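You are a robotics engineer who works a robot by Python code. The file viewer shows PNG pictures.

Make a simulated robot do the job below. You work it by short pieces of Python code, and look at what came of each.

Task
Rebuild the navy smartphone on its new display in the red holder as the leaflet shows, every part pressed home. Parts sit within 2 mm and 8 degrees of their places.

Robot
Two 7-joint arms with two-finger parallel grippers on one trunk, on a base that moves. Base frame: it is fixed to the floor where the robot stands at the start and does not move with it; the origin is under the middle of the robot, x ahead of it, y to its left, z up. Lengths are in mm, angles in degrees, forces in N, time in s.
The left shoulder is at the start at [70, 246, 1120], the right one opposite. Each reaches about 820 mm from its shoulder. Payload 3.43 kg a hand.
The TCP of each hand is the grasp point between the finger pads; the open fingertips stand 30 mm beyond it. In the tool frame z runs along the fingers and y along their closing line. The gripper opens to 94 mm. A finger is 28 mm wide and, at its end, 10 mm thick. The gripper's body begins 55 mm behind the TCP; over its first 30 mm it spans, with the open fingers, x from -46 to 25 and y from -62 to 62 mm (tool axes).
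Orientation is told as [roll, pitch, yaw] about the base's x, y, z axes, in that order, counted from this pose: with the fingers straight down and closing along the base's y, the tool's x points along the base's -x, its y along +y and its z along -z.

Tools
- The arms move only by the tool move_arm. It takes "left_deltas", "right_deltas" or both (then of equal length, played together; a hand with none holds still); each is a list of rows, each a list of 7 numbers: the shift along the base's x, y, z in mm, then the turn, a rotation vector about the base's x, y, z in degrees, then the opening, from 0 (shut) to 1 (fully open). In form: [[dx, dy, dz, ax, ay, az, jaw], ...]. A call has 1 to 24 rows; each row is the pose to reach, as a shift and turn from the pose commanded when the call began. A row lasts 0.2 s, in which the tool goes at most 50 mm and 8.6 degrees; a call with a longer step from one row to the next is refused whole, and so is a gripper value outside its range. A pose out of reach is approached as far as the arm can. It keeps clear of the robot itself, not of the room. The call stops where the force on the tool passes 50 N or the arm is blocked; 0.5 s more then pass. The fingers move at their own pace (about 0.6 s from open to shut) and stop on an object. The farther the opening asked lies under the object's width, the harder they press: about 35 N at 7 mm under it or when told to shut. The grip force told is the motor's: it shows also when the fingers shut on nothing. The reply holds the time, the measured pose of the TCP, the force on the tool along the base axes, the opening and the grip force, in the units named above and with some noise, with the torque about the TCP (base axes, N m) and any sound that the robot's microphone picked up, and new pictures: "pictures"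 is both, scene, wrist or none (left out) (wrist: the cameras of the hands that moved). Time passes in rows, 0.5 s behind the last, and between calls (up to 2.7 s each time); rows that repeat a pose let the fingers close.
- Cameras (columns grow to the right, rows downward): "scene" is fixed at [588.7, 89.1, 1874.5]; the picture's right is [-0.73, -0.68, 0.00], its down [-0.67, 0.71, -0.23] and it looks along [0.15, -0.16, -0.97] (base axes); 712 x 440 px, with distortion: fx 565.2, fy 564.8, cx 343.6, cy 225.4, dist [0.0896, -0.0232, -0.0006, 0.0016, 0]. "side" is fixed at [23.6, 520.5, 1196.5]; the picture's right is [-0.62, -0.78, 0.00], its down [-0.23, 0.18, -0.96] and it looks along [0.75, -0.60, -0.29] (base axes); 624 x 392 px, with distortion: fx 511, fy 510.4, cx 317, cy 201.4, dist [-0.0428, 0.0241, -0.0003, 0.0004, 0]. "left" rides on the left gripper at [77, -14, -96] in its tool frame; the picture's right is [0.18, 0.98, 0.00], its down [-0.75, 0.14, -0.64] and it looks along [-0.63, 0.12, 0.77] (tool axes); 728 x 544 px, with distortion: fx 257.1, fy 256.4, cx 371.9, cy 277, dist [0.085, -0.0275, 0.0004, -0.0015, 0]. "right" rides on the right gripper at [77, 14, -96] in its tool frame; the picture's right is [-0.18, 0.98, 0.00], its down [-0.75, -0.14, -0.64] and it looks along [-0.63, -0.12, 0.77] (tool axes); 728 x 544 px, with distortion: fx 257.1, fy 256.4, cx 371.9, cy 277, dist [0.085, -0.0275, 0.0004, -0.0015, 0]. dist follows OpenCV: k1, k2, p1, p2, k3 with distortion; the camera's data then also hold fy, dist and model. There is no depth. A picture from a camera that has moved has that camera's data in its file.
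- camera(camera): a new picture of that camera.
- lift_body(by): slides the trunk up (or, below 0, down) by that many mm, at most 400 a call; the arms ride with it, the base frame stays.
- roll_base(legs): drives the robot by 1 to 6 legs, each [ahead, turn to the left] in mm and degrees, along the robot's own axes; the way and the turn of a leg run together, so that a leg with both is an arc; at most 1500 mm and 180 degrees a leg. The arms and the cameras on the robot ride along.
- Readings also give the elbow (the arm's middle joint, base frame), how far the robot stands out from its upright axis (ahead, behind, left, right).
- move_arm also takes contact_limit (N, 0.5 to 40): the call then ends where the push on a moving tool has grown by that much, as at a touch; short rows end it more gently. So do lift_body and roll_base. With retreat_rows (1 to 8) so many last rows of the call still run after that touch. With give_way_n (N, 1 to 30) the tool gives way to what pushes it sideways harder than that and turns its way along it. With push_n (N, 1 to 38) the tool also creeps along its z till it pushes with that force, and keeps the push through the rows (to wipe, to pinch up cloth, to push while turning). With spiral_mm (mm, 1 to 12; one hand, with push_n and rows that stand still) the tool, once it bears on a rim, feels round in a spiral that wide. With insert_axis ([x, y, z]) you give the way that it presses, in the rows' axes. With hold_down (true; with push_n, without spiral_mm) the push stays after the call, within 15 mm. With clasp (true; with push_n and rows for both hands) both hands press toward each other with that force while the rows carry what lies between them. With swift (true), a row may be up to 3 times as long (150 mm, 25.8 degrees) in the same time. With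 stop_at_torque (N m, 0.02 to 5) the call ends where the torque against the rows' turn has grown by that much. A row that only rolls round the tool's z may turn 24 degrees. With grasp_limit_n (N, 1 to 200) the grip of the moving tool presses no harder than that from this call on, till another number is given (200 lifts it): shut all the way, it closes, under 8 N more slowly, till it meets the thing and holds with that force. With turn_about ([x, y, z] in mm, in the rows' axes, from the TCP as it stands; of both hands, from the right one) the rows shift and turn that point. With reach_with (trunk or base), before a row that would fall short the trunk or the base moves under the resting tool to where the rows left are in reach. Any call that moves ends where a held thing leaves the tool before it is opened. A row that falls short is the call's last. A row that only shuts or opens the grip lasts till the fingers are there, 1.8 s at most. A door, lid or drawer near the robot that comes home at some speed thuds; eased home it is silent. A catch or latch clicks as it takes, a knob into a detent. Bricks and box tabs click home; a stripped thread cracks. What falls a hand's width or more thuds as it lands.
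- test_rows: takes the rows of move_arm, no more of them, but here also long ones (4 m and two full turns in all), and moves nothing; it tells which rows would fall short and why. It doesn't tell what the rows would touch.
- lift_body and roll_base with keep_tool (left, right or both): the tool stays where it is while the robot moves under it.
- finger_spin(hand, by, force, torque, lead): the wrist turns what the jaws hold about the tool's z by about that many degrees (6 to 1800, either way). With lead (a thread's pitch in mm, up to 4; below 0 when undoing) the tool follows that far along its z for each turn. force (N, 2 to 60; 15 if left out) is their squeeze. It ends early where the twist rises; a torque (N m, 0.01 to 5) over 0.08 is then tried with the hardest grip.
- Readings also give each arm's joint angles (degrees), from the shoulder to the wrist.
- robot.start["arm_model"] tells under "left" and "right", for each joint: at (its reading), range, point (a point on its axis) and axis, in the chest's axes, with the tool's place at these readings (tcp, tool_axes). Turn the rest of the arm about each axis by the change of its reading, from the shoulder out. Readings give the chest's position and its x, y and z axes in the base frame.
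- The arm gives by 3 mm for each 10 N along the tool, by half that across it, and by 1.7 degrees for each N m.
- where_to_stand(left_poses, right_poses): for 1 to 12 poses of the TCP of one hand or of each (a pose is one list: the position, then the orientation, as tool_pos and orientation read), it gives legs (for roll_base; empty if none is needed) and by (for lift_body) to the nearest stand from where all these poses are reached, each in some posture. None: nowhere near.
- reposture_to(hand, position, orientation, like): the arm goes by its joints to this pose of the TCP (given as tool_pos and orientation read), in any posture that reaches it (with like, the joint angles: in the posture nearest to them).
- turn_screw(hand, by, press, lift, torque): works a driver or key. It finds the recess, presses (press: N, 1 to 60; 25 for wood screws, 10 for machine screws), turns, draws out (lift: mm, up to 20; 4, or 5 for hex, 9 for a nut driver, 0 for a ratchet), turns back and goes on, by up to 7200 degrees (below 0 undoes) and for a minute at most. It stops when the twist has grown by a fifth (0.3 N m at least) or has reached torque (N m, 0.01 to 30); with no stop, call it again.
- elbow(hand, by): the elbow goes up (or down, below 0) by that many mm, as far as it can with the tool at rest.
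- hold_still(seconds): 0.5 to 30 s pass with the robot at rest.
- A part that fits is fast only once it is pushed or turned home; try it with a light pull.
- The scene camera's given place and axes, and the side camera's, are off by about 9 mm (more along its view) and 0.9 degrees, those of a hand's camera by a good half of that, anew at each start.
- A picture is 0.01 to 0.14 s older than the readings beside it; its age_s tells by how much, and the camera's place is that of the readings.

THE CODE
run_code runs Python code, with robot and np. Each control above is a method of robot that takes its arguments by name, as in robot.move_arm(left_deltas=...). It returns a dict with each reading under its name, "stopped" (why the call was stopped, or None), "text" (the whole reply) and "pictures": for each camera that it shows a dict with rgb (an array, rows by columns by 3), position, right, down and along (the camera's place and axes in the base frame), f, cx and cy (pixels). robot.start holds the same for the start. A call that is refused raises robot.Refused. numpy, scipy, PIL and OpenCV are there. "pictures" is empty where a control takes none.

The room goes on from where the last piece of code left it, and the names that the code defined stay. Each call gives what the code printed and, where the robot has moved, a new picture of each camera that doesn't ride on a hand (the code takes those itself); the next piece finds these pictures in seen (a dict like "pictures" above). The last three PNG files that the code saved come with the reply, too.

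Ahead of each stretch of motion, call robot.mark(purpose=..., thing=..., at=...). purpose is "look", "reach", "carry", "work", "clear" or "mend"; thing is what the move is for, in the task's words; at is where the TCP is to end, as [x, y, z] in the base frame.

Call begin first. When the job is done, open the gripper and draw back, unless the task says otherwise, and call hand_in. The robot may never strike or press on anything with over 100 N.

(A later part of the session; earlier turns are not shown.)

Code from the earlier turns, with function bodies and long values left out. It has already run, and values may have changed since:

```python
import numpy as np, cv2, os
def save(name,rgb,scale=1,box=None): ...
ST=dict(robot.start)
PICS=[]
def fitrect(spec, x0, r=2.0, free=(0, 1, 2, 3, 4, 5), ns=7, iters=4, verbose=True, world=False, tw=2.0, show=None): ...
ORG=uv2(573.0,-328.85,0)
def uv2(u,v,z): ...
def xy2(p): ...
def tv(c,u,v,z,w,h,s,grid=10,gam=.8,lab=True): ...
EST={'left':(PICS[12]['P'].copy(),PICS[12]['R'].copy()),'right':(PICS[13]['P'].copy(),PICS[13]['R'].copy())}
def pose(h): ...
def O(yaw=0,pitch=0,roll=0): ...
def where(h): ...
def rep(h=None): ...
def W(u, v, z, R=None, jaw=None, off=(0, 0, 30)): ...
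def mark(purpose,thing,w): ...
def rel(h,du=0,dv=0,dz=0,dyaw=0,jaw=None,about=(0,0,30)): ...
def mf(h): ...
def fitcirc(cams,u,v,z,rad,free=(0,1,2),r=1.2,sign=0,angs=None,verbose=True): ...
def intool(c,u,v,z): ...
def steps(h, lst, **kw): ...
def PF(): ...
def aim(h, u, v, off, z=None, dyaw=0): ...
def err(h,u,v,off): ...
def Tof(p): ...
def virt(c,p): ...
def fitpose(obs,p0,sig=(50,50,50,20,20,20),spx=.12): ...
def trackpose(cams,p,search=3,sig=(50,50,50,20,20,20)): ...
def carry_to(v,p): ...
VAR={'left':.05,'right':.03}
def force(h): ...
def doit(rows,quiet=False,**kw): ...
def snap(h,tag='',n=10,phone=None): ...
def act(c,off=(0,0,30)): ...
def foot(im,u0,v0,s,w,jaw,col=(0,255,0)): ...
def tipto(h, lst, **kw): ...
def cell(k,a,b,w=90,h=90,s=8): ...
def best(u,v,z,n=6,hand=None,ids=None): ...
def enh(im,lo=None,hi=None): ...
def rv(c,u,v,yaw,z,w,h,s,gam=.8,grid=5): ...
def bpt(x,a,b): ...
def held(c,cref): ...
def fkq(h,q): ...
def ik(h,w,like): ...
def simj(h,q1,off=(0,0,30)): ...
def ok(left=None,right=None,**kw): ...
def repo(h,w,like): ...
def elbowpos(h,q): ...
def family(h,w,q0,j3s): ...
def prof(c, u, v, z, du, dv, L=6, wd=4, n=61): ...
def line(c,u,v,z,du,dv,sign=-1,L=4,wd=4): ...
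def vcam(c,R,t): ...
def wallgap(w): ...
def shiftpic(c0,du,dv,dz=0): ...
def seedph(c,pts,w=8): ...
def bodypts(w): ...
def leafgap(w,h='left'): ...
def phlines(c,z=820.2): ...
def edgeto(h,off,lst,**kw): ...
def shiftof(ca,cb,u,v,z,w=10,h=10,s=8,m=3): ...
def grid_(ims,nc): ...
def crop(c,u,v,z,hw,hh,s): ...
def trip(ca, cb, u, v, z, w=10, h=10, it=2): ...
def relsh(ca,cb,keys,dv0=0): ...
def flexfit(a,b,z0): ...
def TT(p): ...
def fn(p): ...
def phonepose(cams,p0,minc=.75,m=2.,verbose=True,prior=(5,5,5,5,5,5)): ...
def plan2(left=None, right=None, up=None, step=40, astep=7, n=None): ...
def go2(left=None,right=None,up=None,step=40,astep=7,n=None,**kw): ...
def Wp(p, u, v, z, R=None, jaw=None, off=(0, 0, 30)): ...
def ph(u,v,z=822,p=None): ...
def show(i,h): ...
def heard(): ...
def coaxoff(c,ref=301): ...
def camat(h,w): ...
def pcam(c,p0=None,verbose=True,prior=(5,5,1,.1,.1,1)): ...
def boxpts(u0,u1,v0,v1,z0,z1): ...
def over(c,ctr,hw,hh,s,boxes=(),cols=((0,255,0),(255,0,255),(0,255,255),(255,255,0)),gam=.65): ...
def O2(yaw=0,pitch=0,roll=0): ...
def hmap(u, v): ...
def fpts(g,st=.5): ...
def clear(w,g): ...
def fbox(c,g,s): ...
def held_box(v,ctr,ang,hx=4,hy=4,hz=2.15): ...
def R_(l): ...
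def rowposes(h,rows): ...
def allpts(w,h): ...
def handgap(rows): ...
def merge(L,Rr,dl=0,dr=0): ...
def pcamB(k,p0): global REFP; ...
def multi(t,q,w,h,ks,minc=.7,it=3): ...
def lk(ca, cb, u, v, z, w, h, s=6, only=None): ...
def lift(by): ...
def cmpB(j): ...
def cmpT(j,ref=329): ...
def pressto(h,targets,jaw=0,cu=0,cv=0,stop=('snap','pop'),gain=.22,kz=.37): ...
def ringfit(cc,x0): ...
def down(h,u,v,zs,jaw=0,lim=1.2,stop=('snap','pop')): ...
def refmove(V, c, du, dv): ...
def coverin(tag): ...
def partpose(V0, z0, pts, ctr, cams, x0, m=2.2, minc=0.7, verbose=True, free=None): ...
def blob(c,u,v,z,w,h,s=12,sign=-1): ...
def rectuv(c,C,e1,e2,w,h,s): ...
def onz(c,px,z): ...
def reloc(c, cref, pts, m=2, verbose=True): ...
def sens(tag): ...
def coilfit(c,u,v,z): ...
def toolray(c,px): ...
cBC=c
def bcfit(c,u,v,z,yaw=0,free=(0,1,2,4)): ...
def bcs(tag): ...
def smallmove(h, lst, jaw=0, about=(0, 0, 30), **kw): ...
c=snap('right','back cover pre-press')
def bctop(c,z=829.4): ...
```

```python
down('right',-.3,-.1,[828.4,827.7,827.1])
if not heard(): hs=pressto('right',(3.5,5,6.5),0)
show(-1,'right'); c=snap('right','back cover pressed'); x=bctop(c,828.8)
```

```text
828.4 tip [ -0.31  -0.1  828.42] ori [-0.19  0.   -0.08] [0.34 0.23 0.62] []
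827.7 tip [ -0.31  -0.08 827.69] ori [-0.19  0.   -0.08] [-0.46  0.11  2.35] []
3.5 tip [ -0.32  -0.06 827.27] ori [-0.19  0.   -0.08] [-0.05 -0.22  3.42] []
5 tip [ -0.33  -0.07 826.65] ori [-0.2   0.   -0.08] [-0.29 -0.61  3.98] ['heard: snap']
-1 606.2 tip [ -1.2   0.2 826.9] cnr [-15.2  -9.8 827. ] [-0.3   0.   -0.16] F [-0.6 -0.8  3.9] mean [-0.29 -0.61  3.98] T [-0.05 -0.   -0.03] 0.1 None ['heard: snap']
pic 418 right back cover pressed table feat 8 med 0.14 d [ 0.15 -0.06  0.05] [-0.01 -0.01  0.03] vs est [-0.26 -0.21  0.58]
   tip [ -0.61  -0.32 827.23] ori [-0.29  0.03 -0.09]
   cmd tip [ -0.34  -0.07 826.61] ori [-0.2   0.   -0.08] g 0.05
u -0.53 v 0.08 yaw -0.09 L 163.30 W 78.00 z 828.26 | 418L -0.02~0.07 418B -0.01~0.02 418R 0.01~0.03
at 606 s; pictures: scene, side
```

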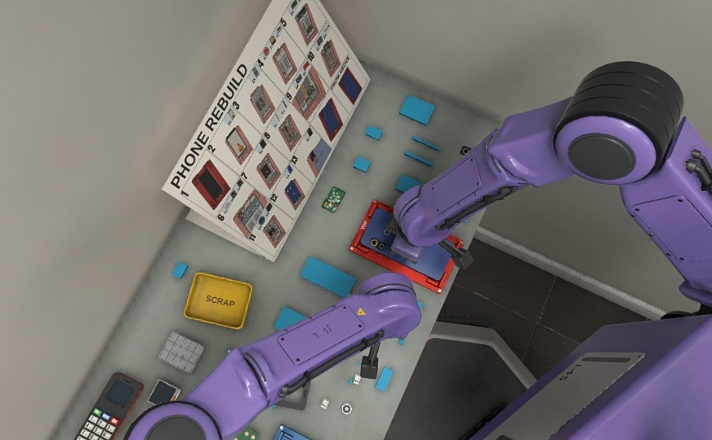

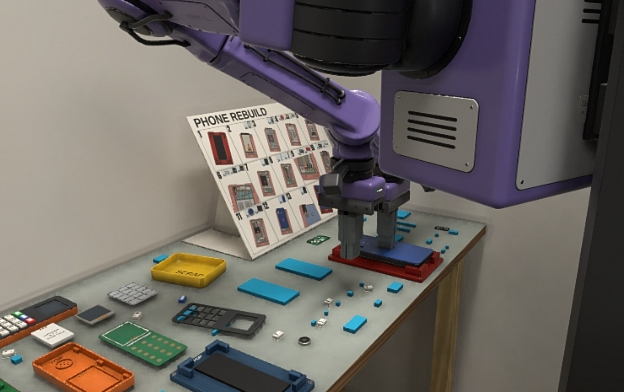

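```python
ks=[377,378,35,187,185,349,411,412]
save('a.png',grid_([tv(k,-30,-221,803,36,46,12,gam=.6,grid=5) for k in ks],4))
g=fitcirc([377,378,35,187,185,411],-24,-221,803,5.2,r=1,free=(0,1,2,3),sign=-1); g2=fitcirc([377,378,35,187,185,411],-38.5,-221.7,803,3.6,r=1,free=(0,1,2,3),sign=-1)
save('b.png',np.hstack([cell(397,165,102,84,84,9),cell(408,5,112,50,84,9)]))
```

```text
circle u -23.56 v -221.47 D 10.76 z 802.36 rms 0.51 n 117
circle u -38.13 v -220.41 D 7.35 z 802.91 rms 0.49 n 114
at 606 s; pictures: a.png, b.png
```

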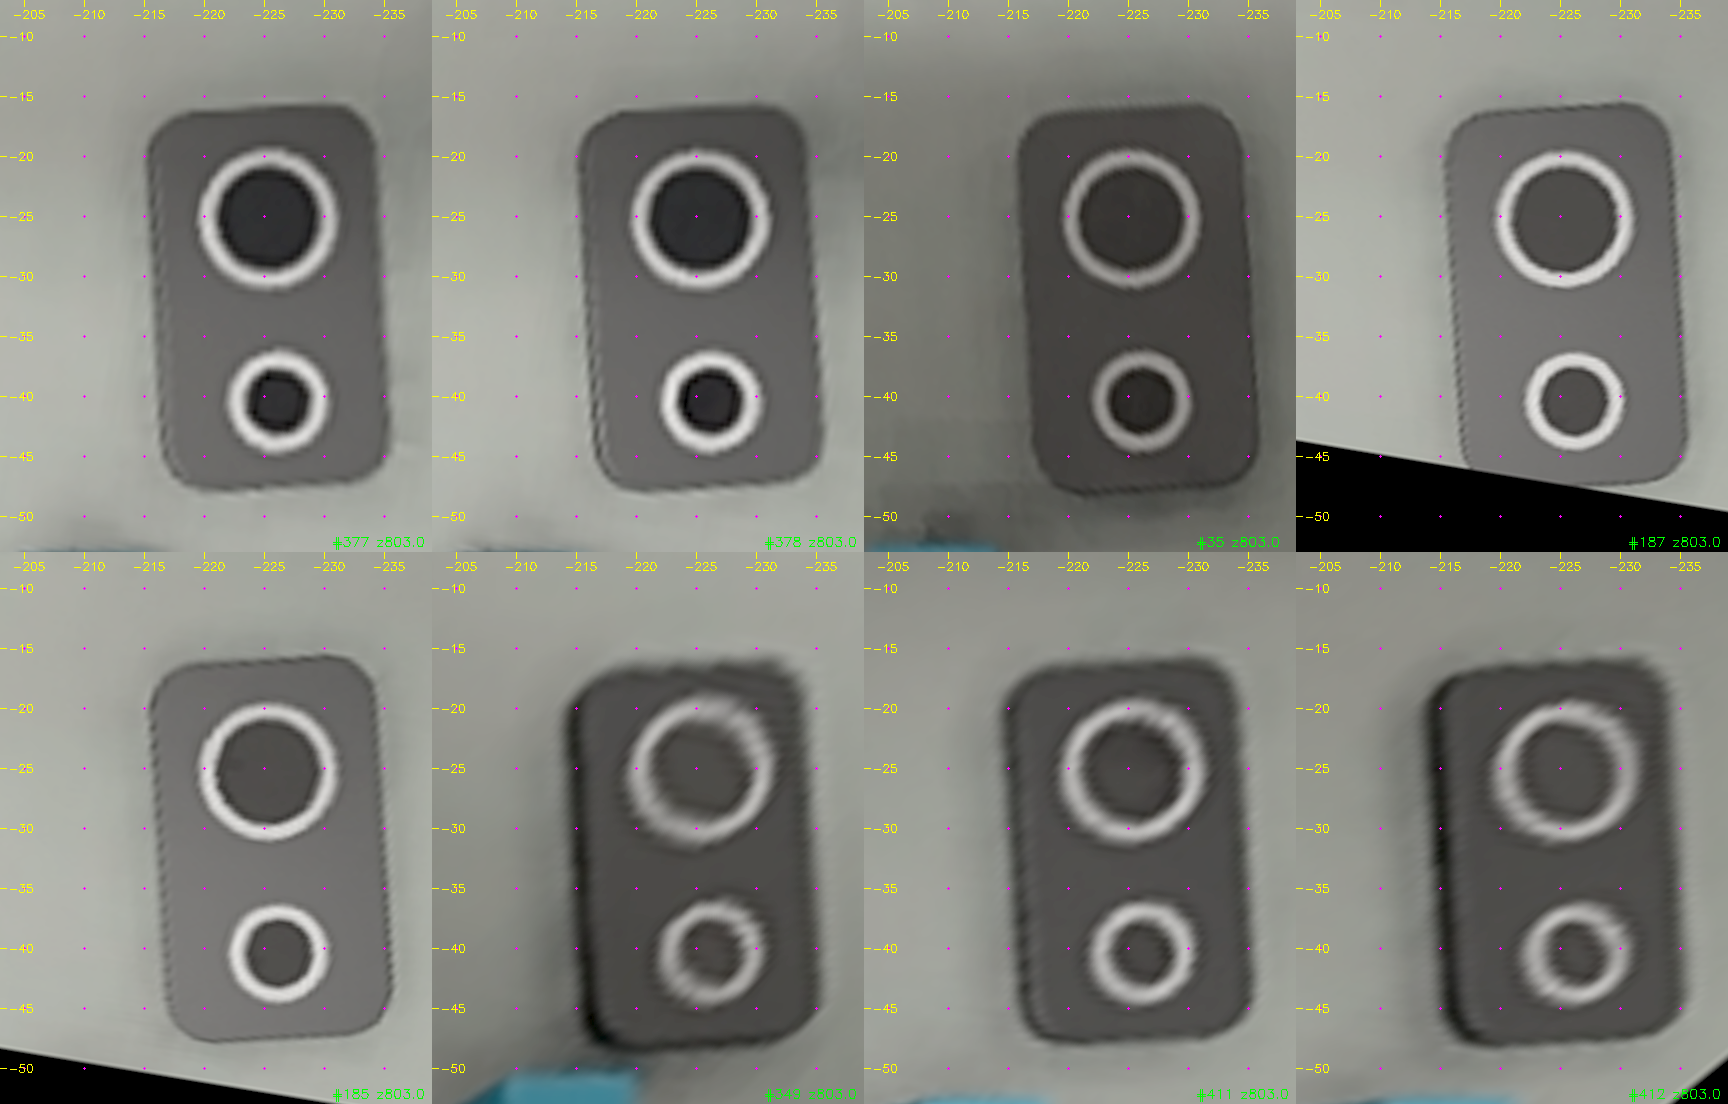

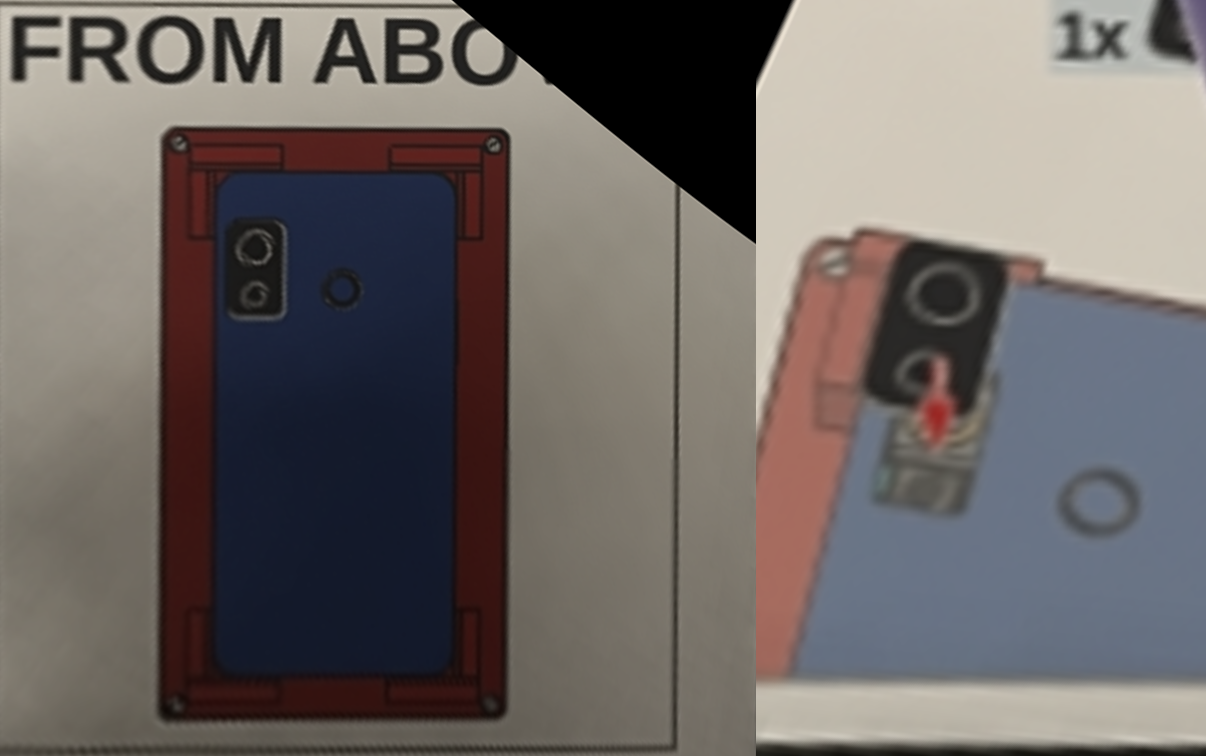

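```python
ks=[377,378,35,187,185]
g=fitcirc(ks+[411,412],-25.2,-225.3,803,5.7,r=.7,free=(0,1,2,3),sign=-1); g2=fitcirc(ks+[411,412],-40.4,-226.1,803,4.2,r=.7,free=(0,1,2,3),sign=-1)
xG=fitrect([(k,s,lo,hi,0) for k in (377,378,35,185) for s,lo,hi in (('R',-10,10),('T',-4,4))]+[(35,'L',-10,10,0),(185,'B',-4,4,0),(187,'L',-8,10,0),(377,'B',-4,4,0)],[-31.7,-225.6,3,15.7,9.3,802.9],free=(0,1,2,3,4),r=.9)
mark('clear','back cover',rel('right',0,0,14))
r=steps('right',[(0,-.1,z,0) for z in (.4,.8,1.2,1.6,2.2,4,9,14)],quiet=True); print(heard(),where('right'))
c=snap('right','back cover after'); x=bctop(c,828.3); c419=c
save('b.png',tv(c,0,0,828.25,110,190,6,gam=.6))
wG=W(xG[0],xG[1]-.25,800.8,O(xG[2]),24)
rows=plan2(right=[W(-28,-195,840,O(3),25),W(xG[0],xG[1]-.25,824,O(xG[2]),25),W(xG[0],xG[1]-.25,809,O(xG[2]),25)]); t=robot.test_rows(**rows)['text']; print(t,handgap(rows))
```

```text
circle u -25.31 v -225.31 D 11.27 z 803.17 rms 0.09 n 168
circle u -40.47 v -226.19 D 8.08 z 803.11 rms 0.08 n 168
u -31.80 v -225.63 yaw 3.40 L 31.92 W 19.04 z 802.90 | 377R -0.08~0.05 377T -0.01~0.05 378R -0.09~0.04 378T -0.01~0.04 35R 0.15~0.03 35T -0.03~0.03 185R 0.04~0.01 185T 0.01~0.02 35L -0.17~0.03 185B -0.01~0.01 187L 0.18~0.02 377B 0.01~0.03
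[] tip [ -0.31  -0.18 840.58] ori [-0.19 -0.01 -0.09]
pic 419 right back cover after table feat 11 med 0.14 d [-0.61  0.03 -0.03] [-0.05 -0.01  0.07] vs est [ 0.23 -0.31 -1.14]
   tip [ -0.03  -0.52 839.44] ori [-0.24 -0.09 -0.1 ]
   cmd tip [ -0.24  -0.26 840.31] ori [-0.21 -0.03 -0.1 ] g 0.24
u -0.51 v 0.06 yaw -0.12 L 163.30 W 78.00 z 828.33 | 419L 0.01~0.06 419B -0.00~0.03 419R -0.02~0.05
every row is in reach [54, 87, 125, 163, 201, 238, 265, 266]
at 608 s; pictures: scene, side, b.png
```

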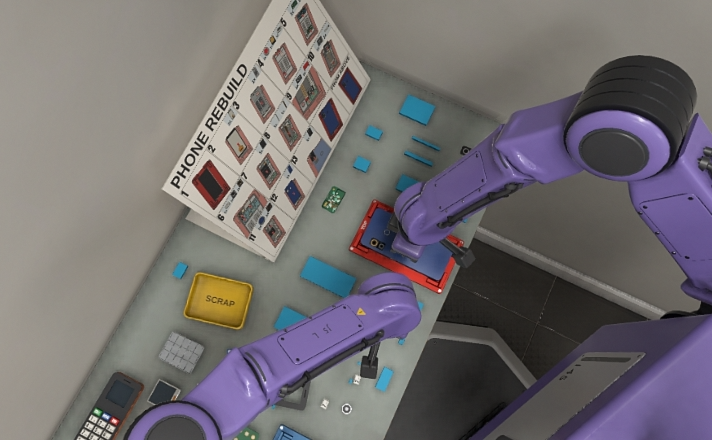

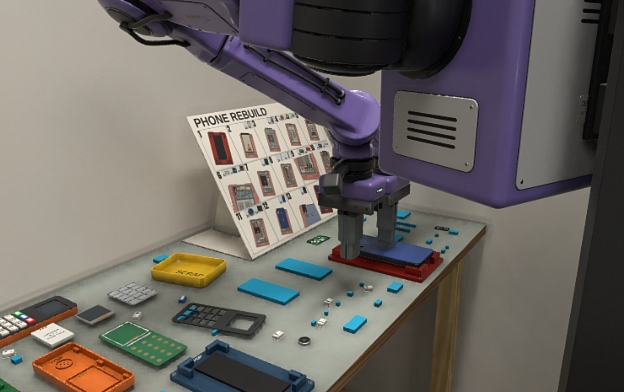

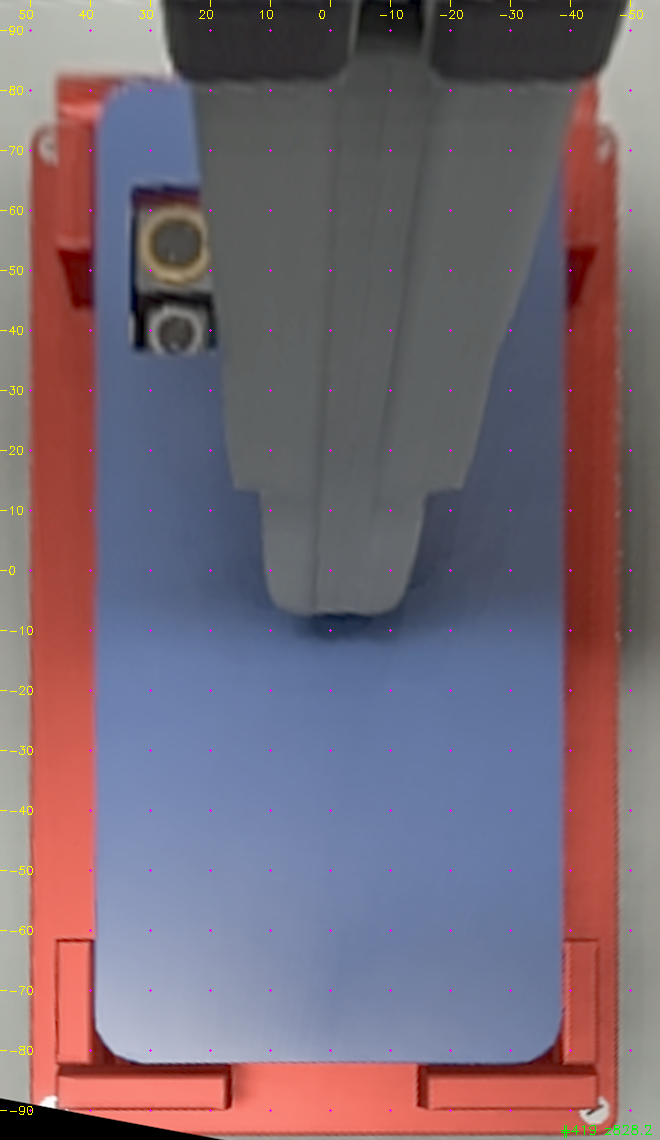

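```python
mark('reach','camera glass',wG)
r=doit(rows); c=snap('right','over glass'); print(heard())
def glassfit(c,u,v,z,yaw):
    a=np.radians(yaw); A=fitcirc([c],u+6.5*np.cos(a),v+6.5*np.sin(a),z,5.65,r=.8,sign=-1); B=fitcirc([c],u-8.7*np.cos(a),v-8.7*np.sin(a),z,4.05,r=.8,sign=-1)
    d=A[:2]-B[:2]; y=np.degrees(np.arctan2(d[1],d[0])); ctr=A[:2]-d/np.linalg.norm(d)*6.5; print('glass',ctr.round(2),'yaw %.2f'%y,'span %.2f'%np.linalg.norm(d)); return ctr,y
glassfit(c,-31.8,-225.65,803.15,3.3)
save('a.png',c['rgb'],2)
```

```text
right tip [ -31.87 -226.02  809.09] ori [0.01 0.03 3.41] | read tip [ -32.1  -226.28  809.28] F [-0.1  0.  -0.6] T [-0.03 -0.01  0.03] open 25.6 grip 0.0 q [116, 27, 13, 100, -50, -33, 15] elb [-203, -232, 1318]
  t 610.3 stopped: None chest z 1227.3 ["right joints allow a turn about the tool's z of: [240.0, -200.0]"]
pic 420 FEW FEATURES 2
   tip [ -31.98 -226.18  809.1 ] ori [0.02 0.27 3.44]
   cmd tip [ -31.9  -226.15  809.1 ] ori [0.01 0.1  3.42] g 0.82
[]
circle u -24.32 v -225.74 D 11.46 z 803.15 rms 0.05 n 24
circle u -39.57 v -226.61 D 8.16 z 803.15 rms 0.04 n 24
glass [ -30.81 -226.11] yaw 3.28 span 15.27
at 610 s; pictures: scene, side, a.png
```

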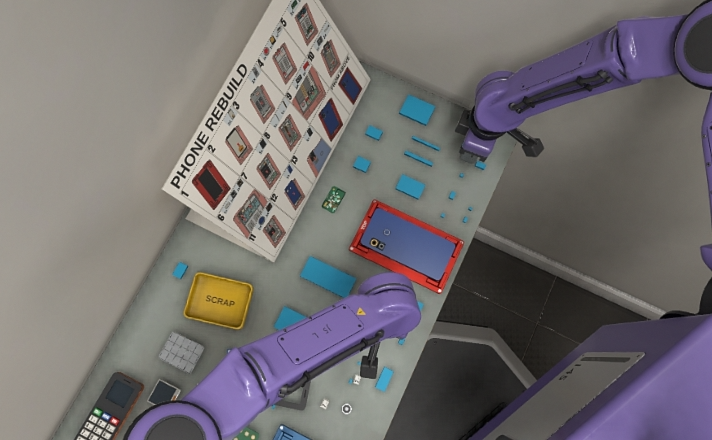

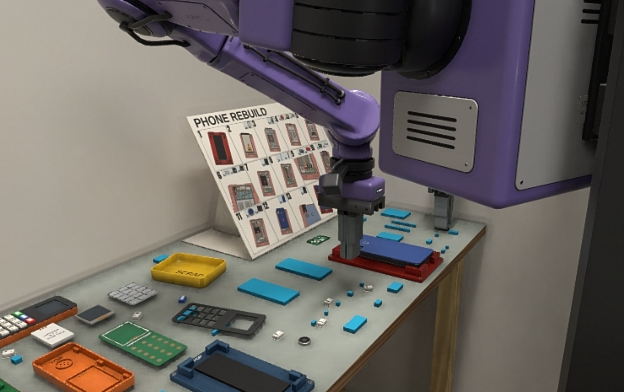

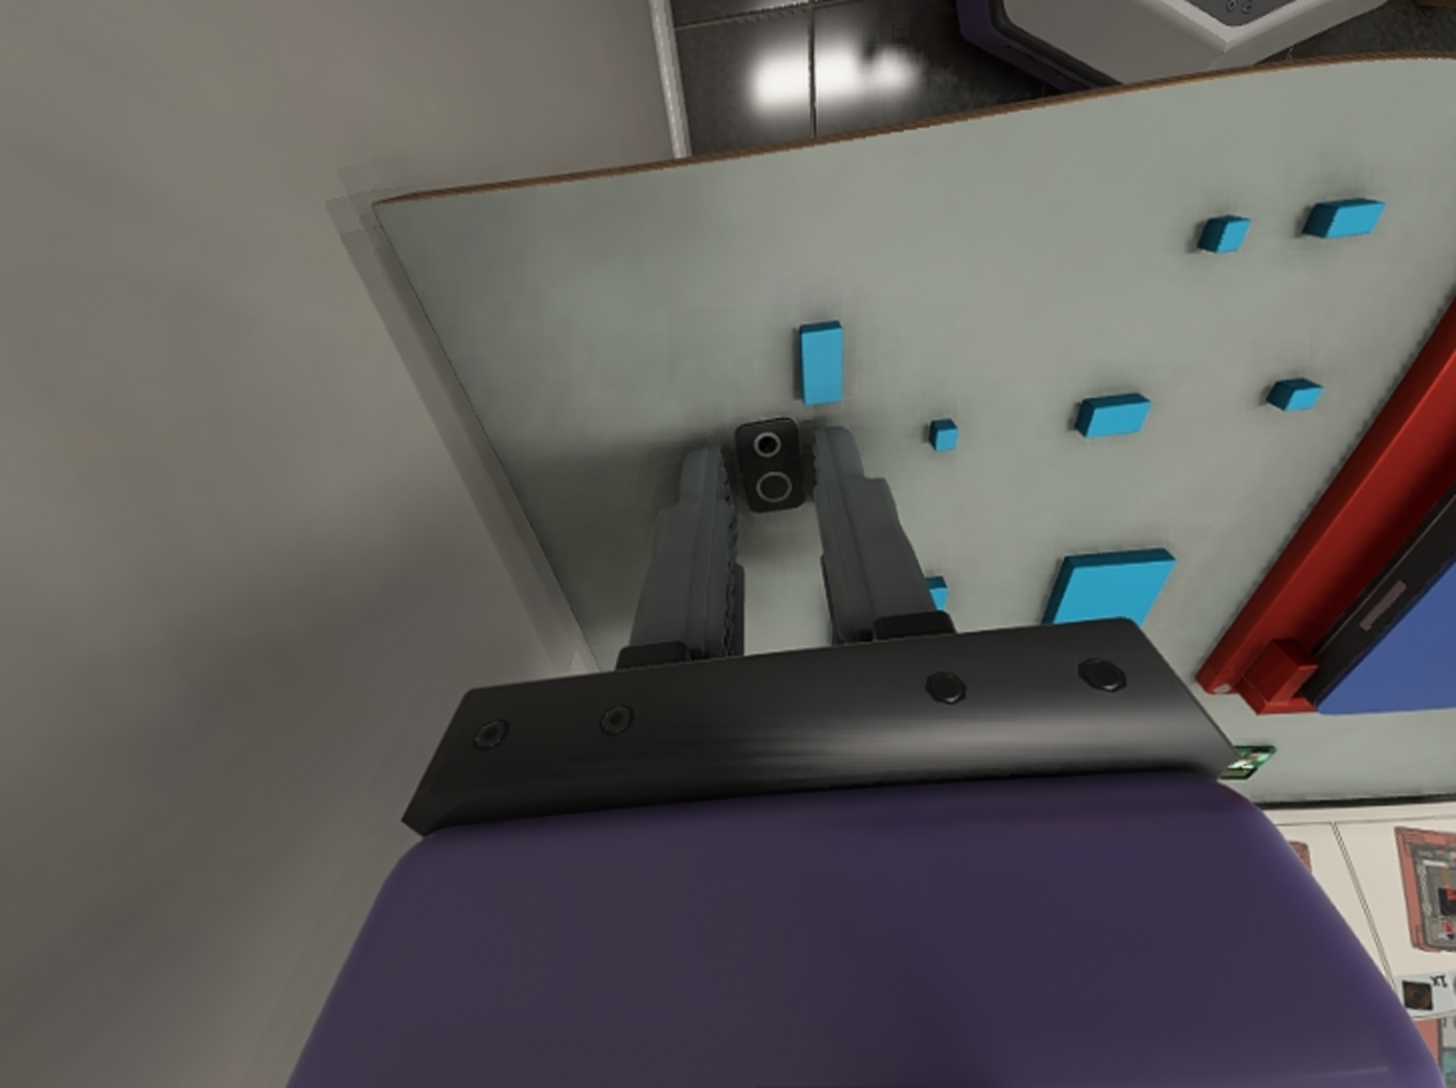

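```python
save('a.png',grid_([tv(k,-45,-165,807.9,130,90,6.5,gam=.7) for k in (420,377,411,376)],2))
```

```text
at 610 s; pictures: a.png
```

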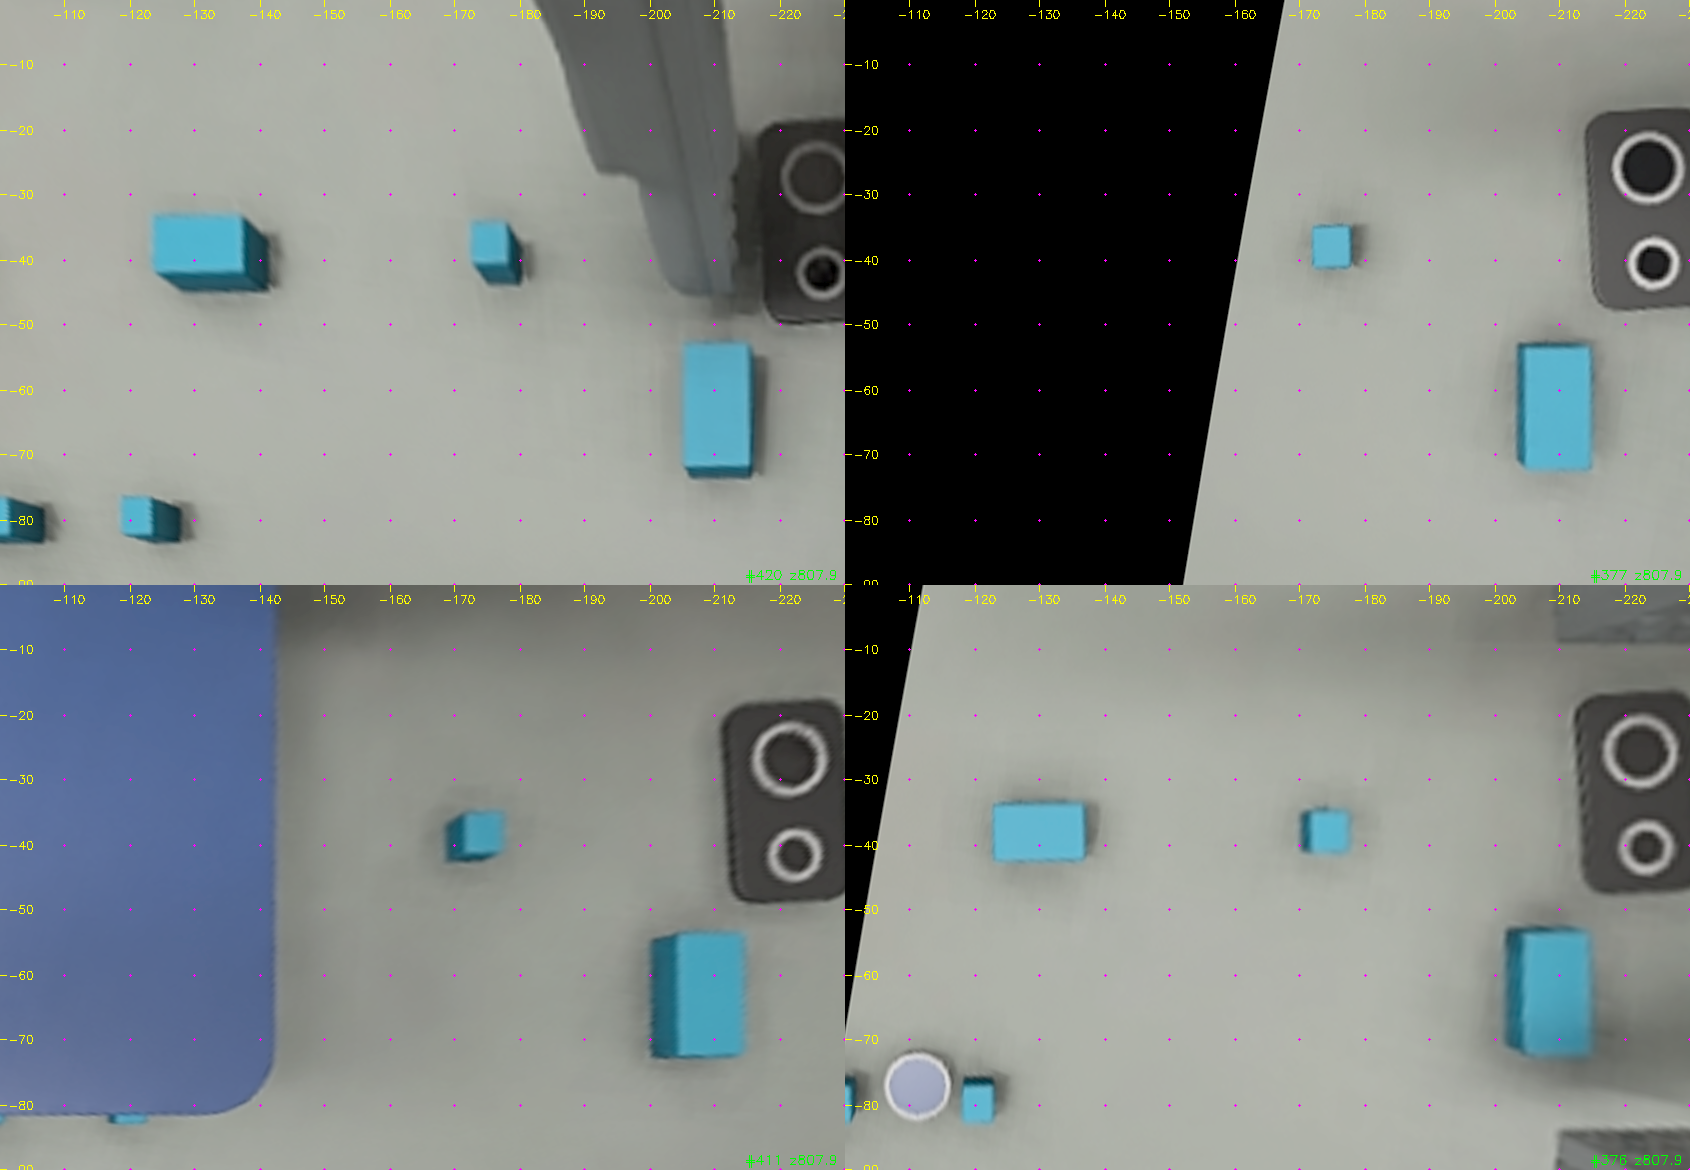

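```python
RIS=[(-38,-130,807.9,7,4.5),(-38,-174.9,807.9,3,3.2),(-62.9,-209.8,807.9,5.2,9.5),(-79.9,-120.5,807.9,2.5,3)]
def risers(c):
    out=[]
    for u,v,z,hw,hl in RIS:
        try: x=fitrect([(c,s,-min(hl,hw)*.5,min(hl,hw)*.5,0) for s in 'TBLR'],[u,v,0,hl,hw,z],free=(0,1,3,4),r=1.2,verbose=False,tw=1); out.append(x[[0,1,3,4]].round(2).tolist())
        except Exception as e: out.append(None)
    return out
for k in (420,376,377): print(k,risers(PICS[k]))
def shifted(c,du,dv,dz): v=dict(c); d=uv2(du,dv,dz)-ORG; v['position']=c['position']+d; v['P']=c['P']+d; return v
c420=shifted(c,-.8,.5,-.25); glassfit(c420,-31.8,-225.65,803.15,3.3); print(act(c420))
EST['right']=(c420['P'].copy(),pose('right')[1]); VAR['right']=.1
tipto('right',[(-31.8,-225.9,804.5,24),(-31.8,-225.9,801.6,23),(-31.8,-225.9,800.9,23)],quiet=True); rep('right')
GP=[(-38,-130,807.9,20,14),(-38,-174.9,807.9,12,12),(-62.9,-209.8,807.9,16,24),(-79.9,-120.5,807.9,11,11),(-80,-96,807.9,16,11)]
c=snap('right','around glass'); v=reloc(c,c420,GP); print(act(v)); glassfit(v,-31.8,-225.65,803.15,3.3)
```

```text
420 [[-37.5, -130.43, 4.38, 6.93], [-37.36, -175.29, 3.17, 2.86], [-62.3, -210.22, 9.41, 5.06], [-79.69, -120.99, 3.24, 2.34]]
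376 [[-38.1, -129.78, 4.24, 6.93], [-38.0, -174.58, 3.16, 2.89], [-62.91, -209.45, 9.37, 5.12], [-79.88, -120.4, 2.85, 2.29]]
377 [[-38.0, -130.0, 4.5, 7.0], [-37.98, -174.8, 3.09, 2.85], [-62.94, -209.64, 9.37, 5.01], [-79.9, -120.5, 3.0, 2.5]]
circle u -25.28 v -225.24 D 11.44 z 803.15 rms 0.05 n 24
circle u -40.50 v -226.11 D 8.15 z 803.15 rms 0.04 n 24
glass [ -31.77 -225.61] yaw 3.28 span 15.25
[ -32.78 -225.68  808.85]
right tip [ -31.67 -225.9   800.98] ori [0.02 0.12 3.42] | read tip [ -30.39 -225.92  801.71] F [ 0.8 -0.5 -0.4] T [0.   0.01 0.  ] open 23.0 grip 0.1 q [115, 27, 13, 99, -50, -32, 15] elb [-201, -232, 1311]
  t 611.1 stopped: None chest z 1227.3 ["right joints allow a turn about the tool's z of: [240.0, -200.0]"]
pic 421 FEW FEATURES 0
   tip [ -30.33 -225.8   801.54] ori [0.07 0.28 3.44]
   cmd tip [ -31.01 -225.85  801.25] ori [0.03 0.17 3.43] g 0.48
reloc [-0.67  0.17 -0.16] n 5 rms 0.08
[ -31.   -225.63  801.38]
circle u -25.37 v -225.17 D 11.36 z 803.15 rms 0.05 n 24
circle u -40.47 v -226.01 D 8.13 z 803.15 rms 0.03 n 24
glass [ -31.86 -225.53] yaw 3.19 span 15.12
at 611 s; pictures: scene, side
```

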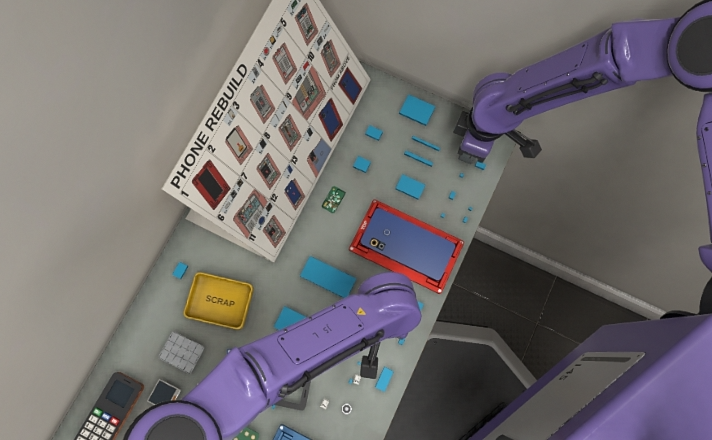

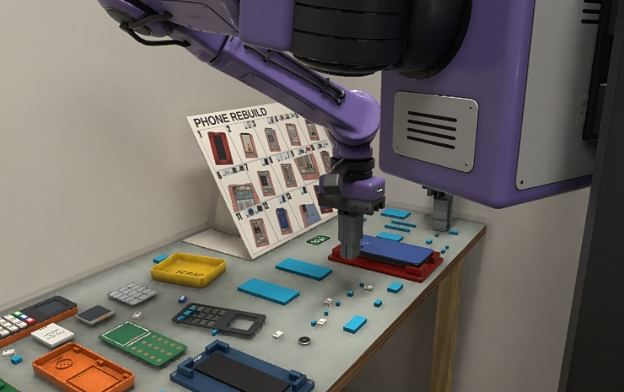

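```python
steps('right',[(-.3,-.15,-.6,23),(-.3,-.15,-.6,0),(-.3,-.15,-.6,0)],quiet=True,grasp_limit_n=8); rep('right')
if ST['right_grip_force']<3:
    steps('right',[(0,0,0,0)]*2,quiet=True); rep('right')
c=snap('right','glass pinched'); cGL=reloc(c,c420,GP); print(act(cGL)); gc,gy=glassfit(cGL,-31.8,-225.65,803.15,3.3)
save('b.png',tv(cGL,-31,-225,803.1,50,50,14,gam=.6,grid=5))
```

```text
right tip [ -31.27 -226.02  800.62] ori [0.03 0.19 3.43] | read tip [ -30.54 -226.35  800.11] F [-0.3 -0.9  0.1] T [ 0.01 -0.   -0.03] open 18.3 grip 6.2 q [115, 27, 13, 99, -50, -32, 15] elb [-202, -231, 1311]
  t 612.0 stopped: None chest z 1227.3 ["right joints allow a turn about the tool's z of: [240.0, -200.0]"]
pic 422 FEW FEATURES 0
   tip [ -30.27 -226.15  799.76] ori [0.07 0.3  3.42]
   cmd tip [ -30.93 -226.07  800.33] ori [0.04 0.22 3.43] g 0.33
reloc [-0.94  0.07  0.05] n 5 rms 0.10
[ -31.2  -226.08  799.82]
circle u -25.22 v -225.52 D 11.39 z 803.15 rms 0.06 n 24
circle u -40.36 v -226.48 D 8.12 z 803.15 rms 0.03 n 24
glass [ -31.71 -225.93] yaw 3.61 span 15.16
at 612 s; pictures: scene, side, b.png
```

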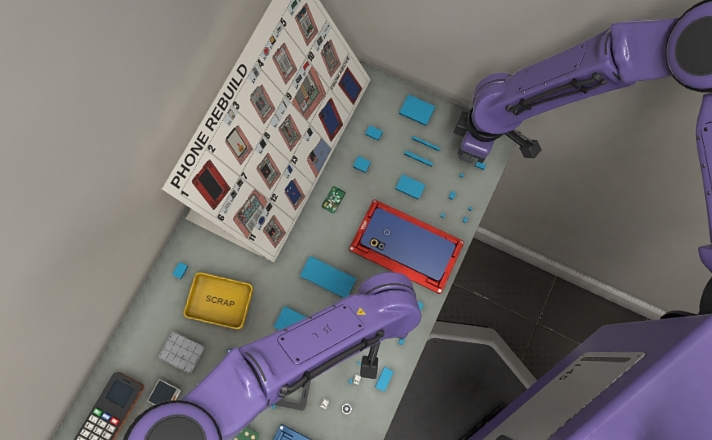

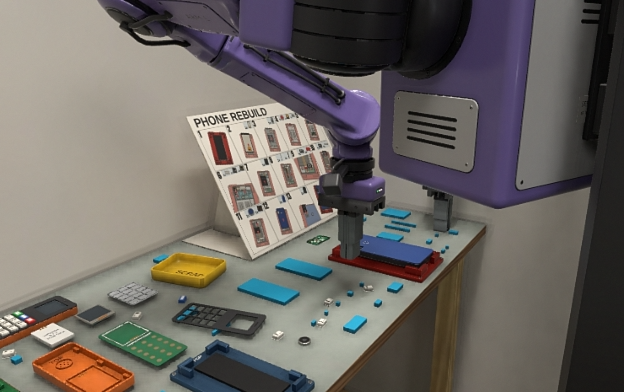

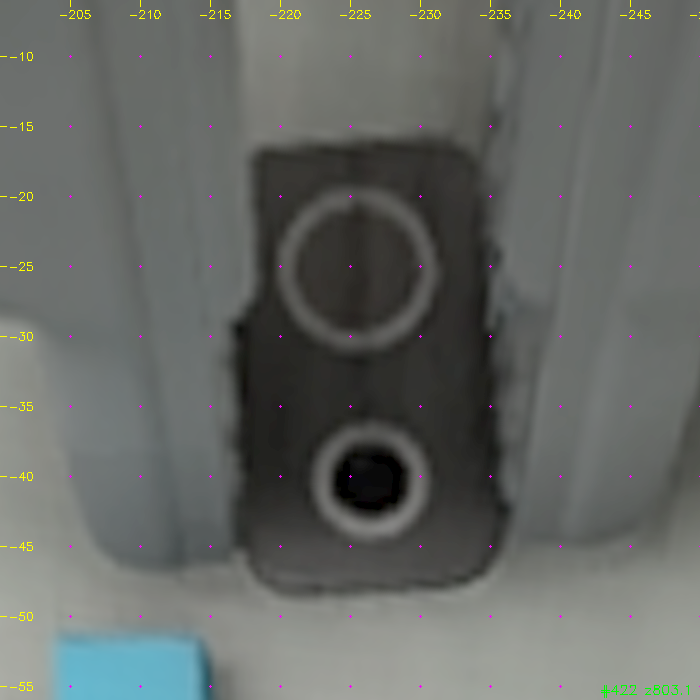

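```python
GL=intool(cGL,gc[0],gc[1],803.15); print(GL)
Rg=O(-.25)
wb=W(49.9,26.05,841,Rg,0,off=GL)
rows=plan2(right=[W(-25,-200,843,O(3),0),W(42,0,845,Rg,0),wb],up={'right':18}); print(len(rows['right_deltas']),handgap(rows)); t=robot.test_rows(**rows)['text']; print(t)
print([xy2(w[0]+w[1]@GL).round().tolist() for w in rowposes('right',rows)])
if 'every row' in t and min(handgap(rows))>15:
    mark('carry','camera glass',W(49.9,26.05,830.6,Rg,0,off=GL))
    r=doit(rows); print(heard()); c=snap('right','glass over window')
    glassfit(held(c,cGL),gc[0],gc[1],803.15,gy); print('glass',act(c,GL))
    save('a.png',c['rgb'],2); save('b.png',tv(c,45,12,828.3,70,70,12,gam=.6,grid=5))
```

```text
[ 0.51  0.19 26.67]
12 [266, 266, 265, 257, 232, 197, 162, 126, 93, 58, 26, 16]
every row is in reach
[[-31.0, -226.0, 811.0], [-31.0, -226.0, 819.0], [-31.0, -226.0, 822.0], [-30.0, -218.0, 830.0], [-23.0, -192.0, 846.0], [-11.0, -157.0, 847.0], [1.0, -121.0, 847.0], [13.0, -86.0, 847.0], [24.0, -51.0, 848.0], [36.0, -15.0, 848.0], [46.0, 15.0, 844.0], [50.0, 26.0, 841.0]]
right tip [ 49.61  25.7  837.47] ori [ 0.03  0.   -0.24] | read tip [ 48.42  25.54 837.17] F [-0.3 -0.  -0.2] T [ 0.03 -0.02  0.03] open 18.3 grip 6.3 q [118, -9, 29, 99, -38, -34, 47] elb [-109, -70, 1336]
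  t 615.0 stopped: None chest z 1226.2 ["right joints allow a turn about the tool's z of: [60.0, -250.0]"]
[]
pic 423 right glass over window table feat 8 med 0.09 d [-0.05 -0.25  0.32] [-0.02 -0.02 -0.01] vs est [-1.32 -0.55 -0.14]
   tip [ 48.29  25.23 837.33] ori [ 0.19  0.   -0.19]
   cmd tip [ 48.47  25.25 837.35] ori [ 0.07  0.   -0.23] g 0.86
circle u -25.22 v -225.51 D 11.37 z 803.15 rms 0.07 n 24
circle u -40.36 v -226.48 D 8.12 z 803.15 rms 0.03 n 24
glass [ -31.71 -225.93] yaw 3.64 span 15.17
glass [ 47.78  25.41 840.66]
at 615 s; pictures: scene, side, a.png, b.png
```

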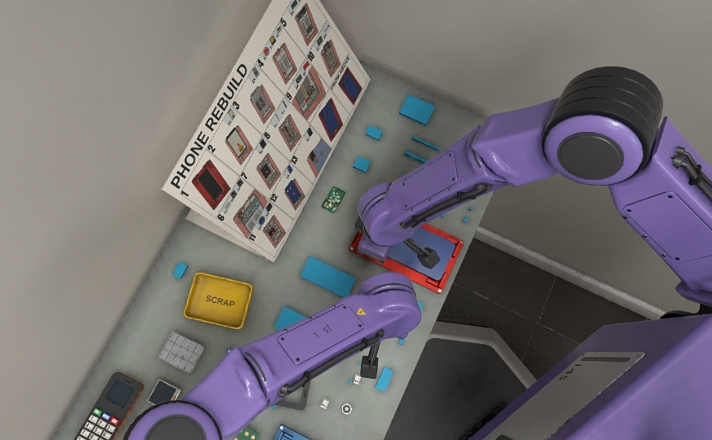

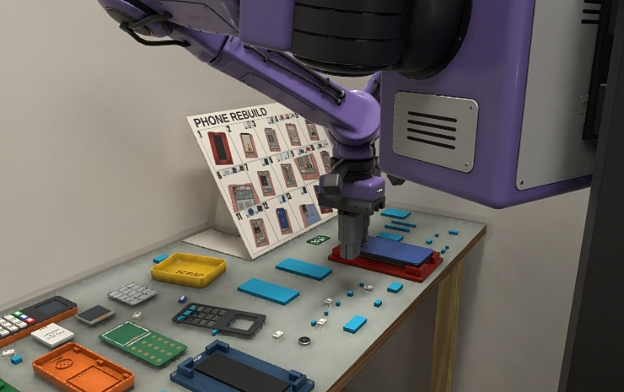

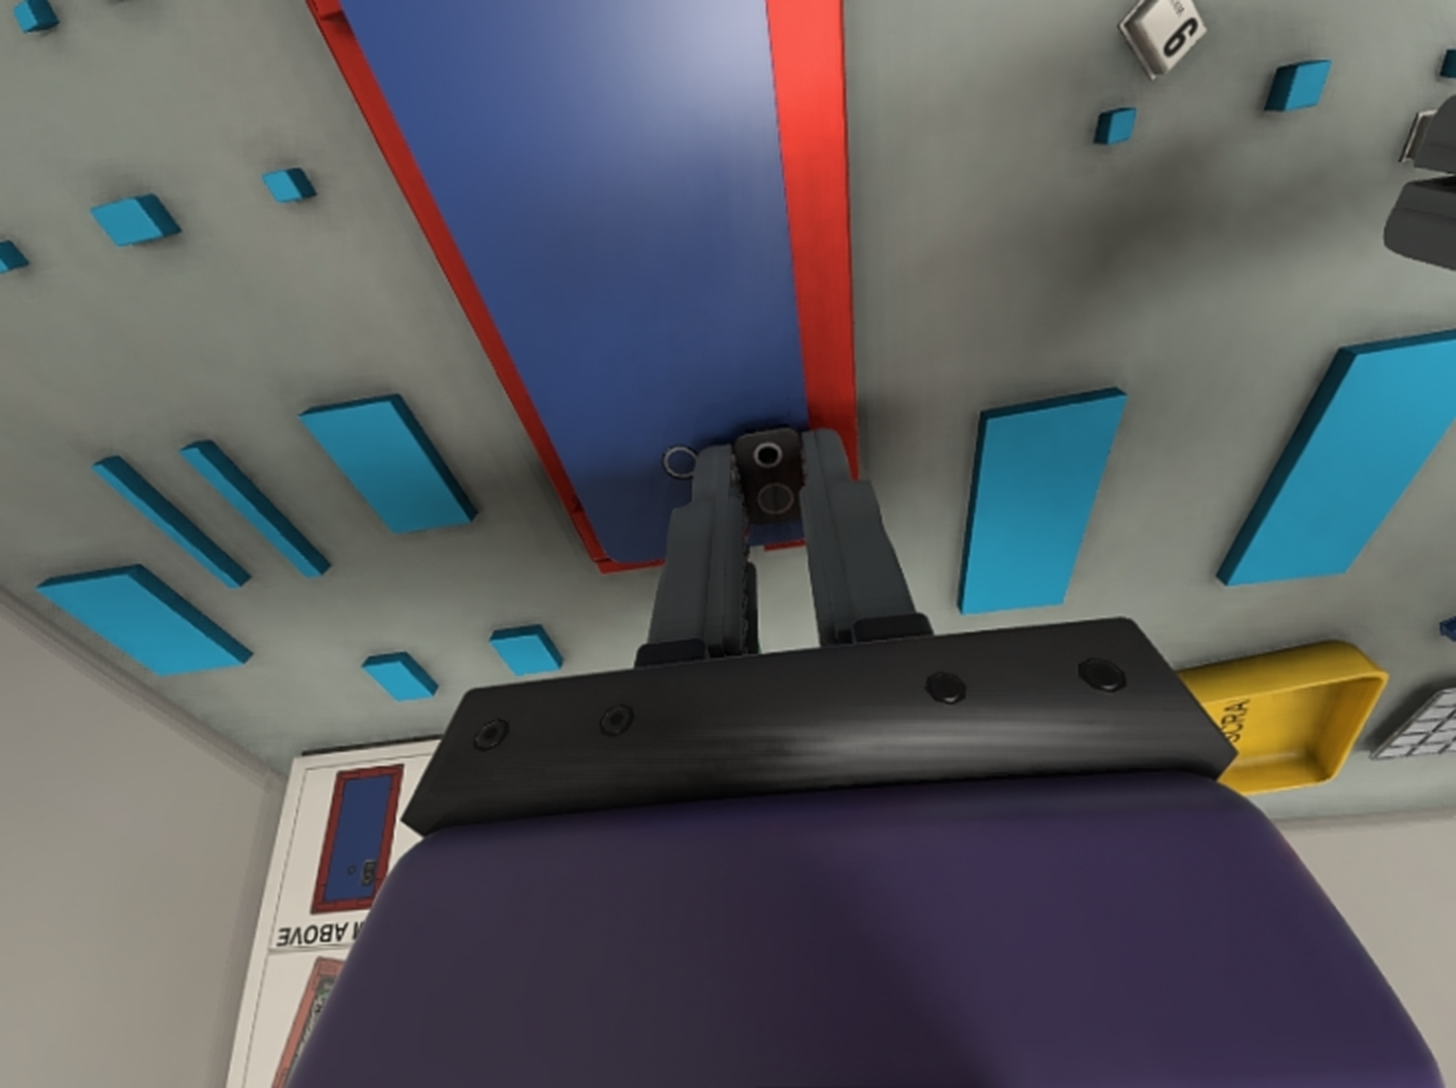

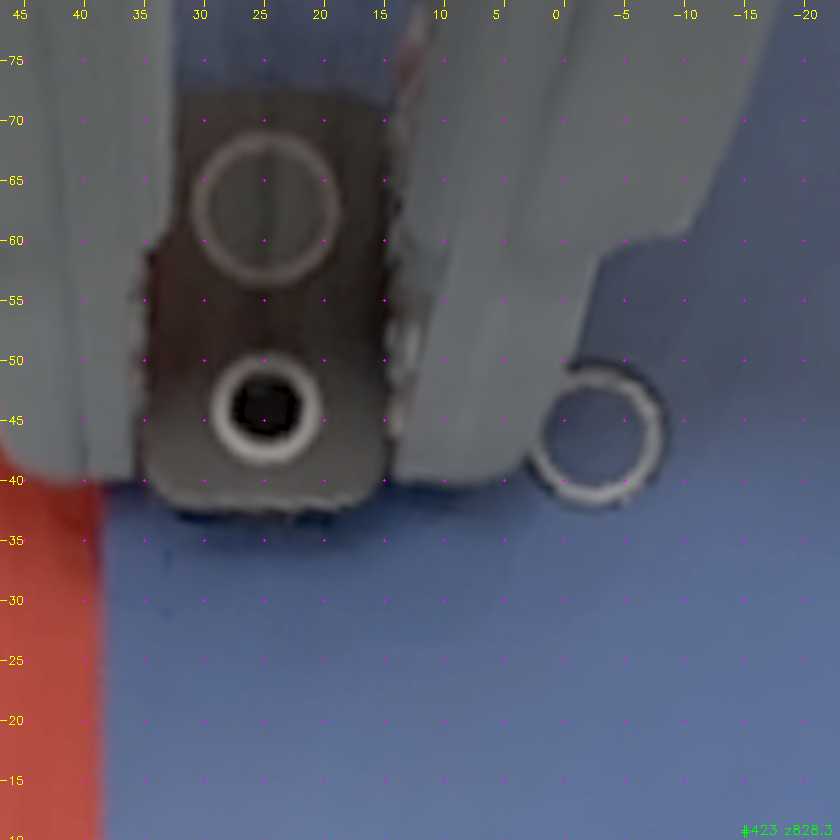

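```python
xw=fitrect([(k,s,lo,hi,0) for k in (408,410,397) for s,lo,hi in (('L',-9,9),('R',-9,9),('B',-4,4))]+[(397,'T',-4,4,0),(398,'T',-4,4,0)],[147.2,-235.6,0,14,7.5,809.23],free=(0,1,3,4),r=1.0)
for k in (408,410,397):
    print(k,end=' '); fitrect([(k,s,lo,hi,0) for s,lo,hi in (('L',-9,9),('R',-9,9),('B',-4,4),('T',-4,4))],[147.2,-235.6,0,14,7.5,809.23],free=(0,1,3,4),r=1.0); print('   ',end=''); fitcirc([k],140.8,-263.5,809.23,5.9,r=1)
print('419'); fitrect([(419,'L',-9,9,0),(419,'B',-1,4,0),(419,'T',-1,4,0)],[50,26,0,14,7.5,828.3],free=(0,1,3),r=1.0)
def sensring(c): return fitcirc([c],43.6,-2.4,828.1,4.35,r=.7,sign=1,angs=np.r_[np.arange(130,370,10)])
sensring(c); sensring(PICS[416]); sensring(PICS[415])
x=fitrect([(c,'L',-40,35,0),(c,'R',-40,65,0),(c,'T',-28,-18,0)],[-.5,-.3,-.1,81.65,39.0,828.3],free=(0,1,2,5),r=1.0)
```

```text
u 147.14 v -235.77 yaw 0.00 L 27.89 W 15.04 z 809.23 | 408L -0.01~0.03 408R 0.11~0.09 408B 0.15~0.18 410L 0.53~0.07 410R -0.34~0.12 410B 0.11~0.09 397L -0.26~0.14 397R 0.08~0.05 397B -0.17~0.03 397T 0.07~0.07 398T -0.05~0.04
408 u 146.88 v -235.83 yaw 0.00 L 27.69 W 15.11 z 809.23 | 408L 0.02~0.03 408R 0.04~0.09 408B 0.02~0.14 408T 0.01~0.10
   circle u 140.77 v -263.72 D 11.74 z 809.23 rms 0.13 n 24
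410 u 146.85 v -235.35 yaw 0.00 L 27.50 W 15.22 z 809.23 | 410L 0.03~0.06 410R -0.01~0.16 410B 0.01~0.10 410T -0.01~0.07
   circle u 141.01 v -263.26 D 11.62 z 809.23 rms 0.14 n 24
397 u 147.24 v -235.96 yaw 0.00 L 27.77 W 14.85 z 809.23 | 397L 0.01~0.13 397R -0.01~0.04 397B -0.01~0.04 397T 0.00~0.07
   circle u 140.91 v -263.73 D 12.18 z 809.23 rms 0.05 n 24
419
u 50.09 v 25.80 yaw 0.00 L 28.02 W 15.00 z 828.30 | 419L 0.06~0.23 419B 0.01~0.20 419T -0.00~0.12
circle u 43.69 v -2.65 D 8.56 z 828.10 rms 0.07 n 24
circle u 43.48 v -2.40 D 7.89 z 828.10 rms 0.12 n 24
circle u 43.55 v -2.52 D 7.71 z 828.10 rms 0.17 n 24
u -0.07 v -0.50 yaw -0.07 L 163.30 W 78.00 z 828.27 | 423L 0.02~0.06 423R -0.02~0.05 423T 0.02~0.19
at 615 s; pictures: none, as the robot has not moved
```

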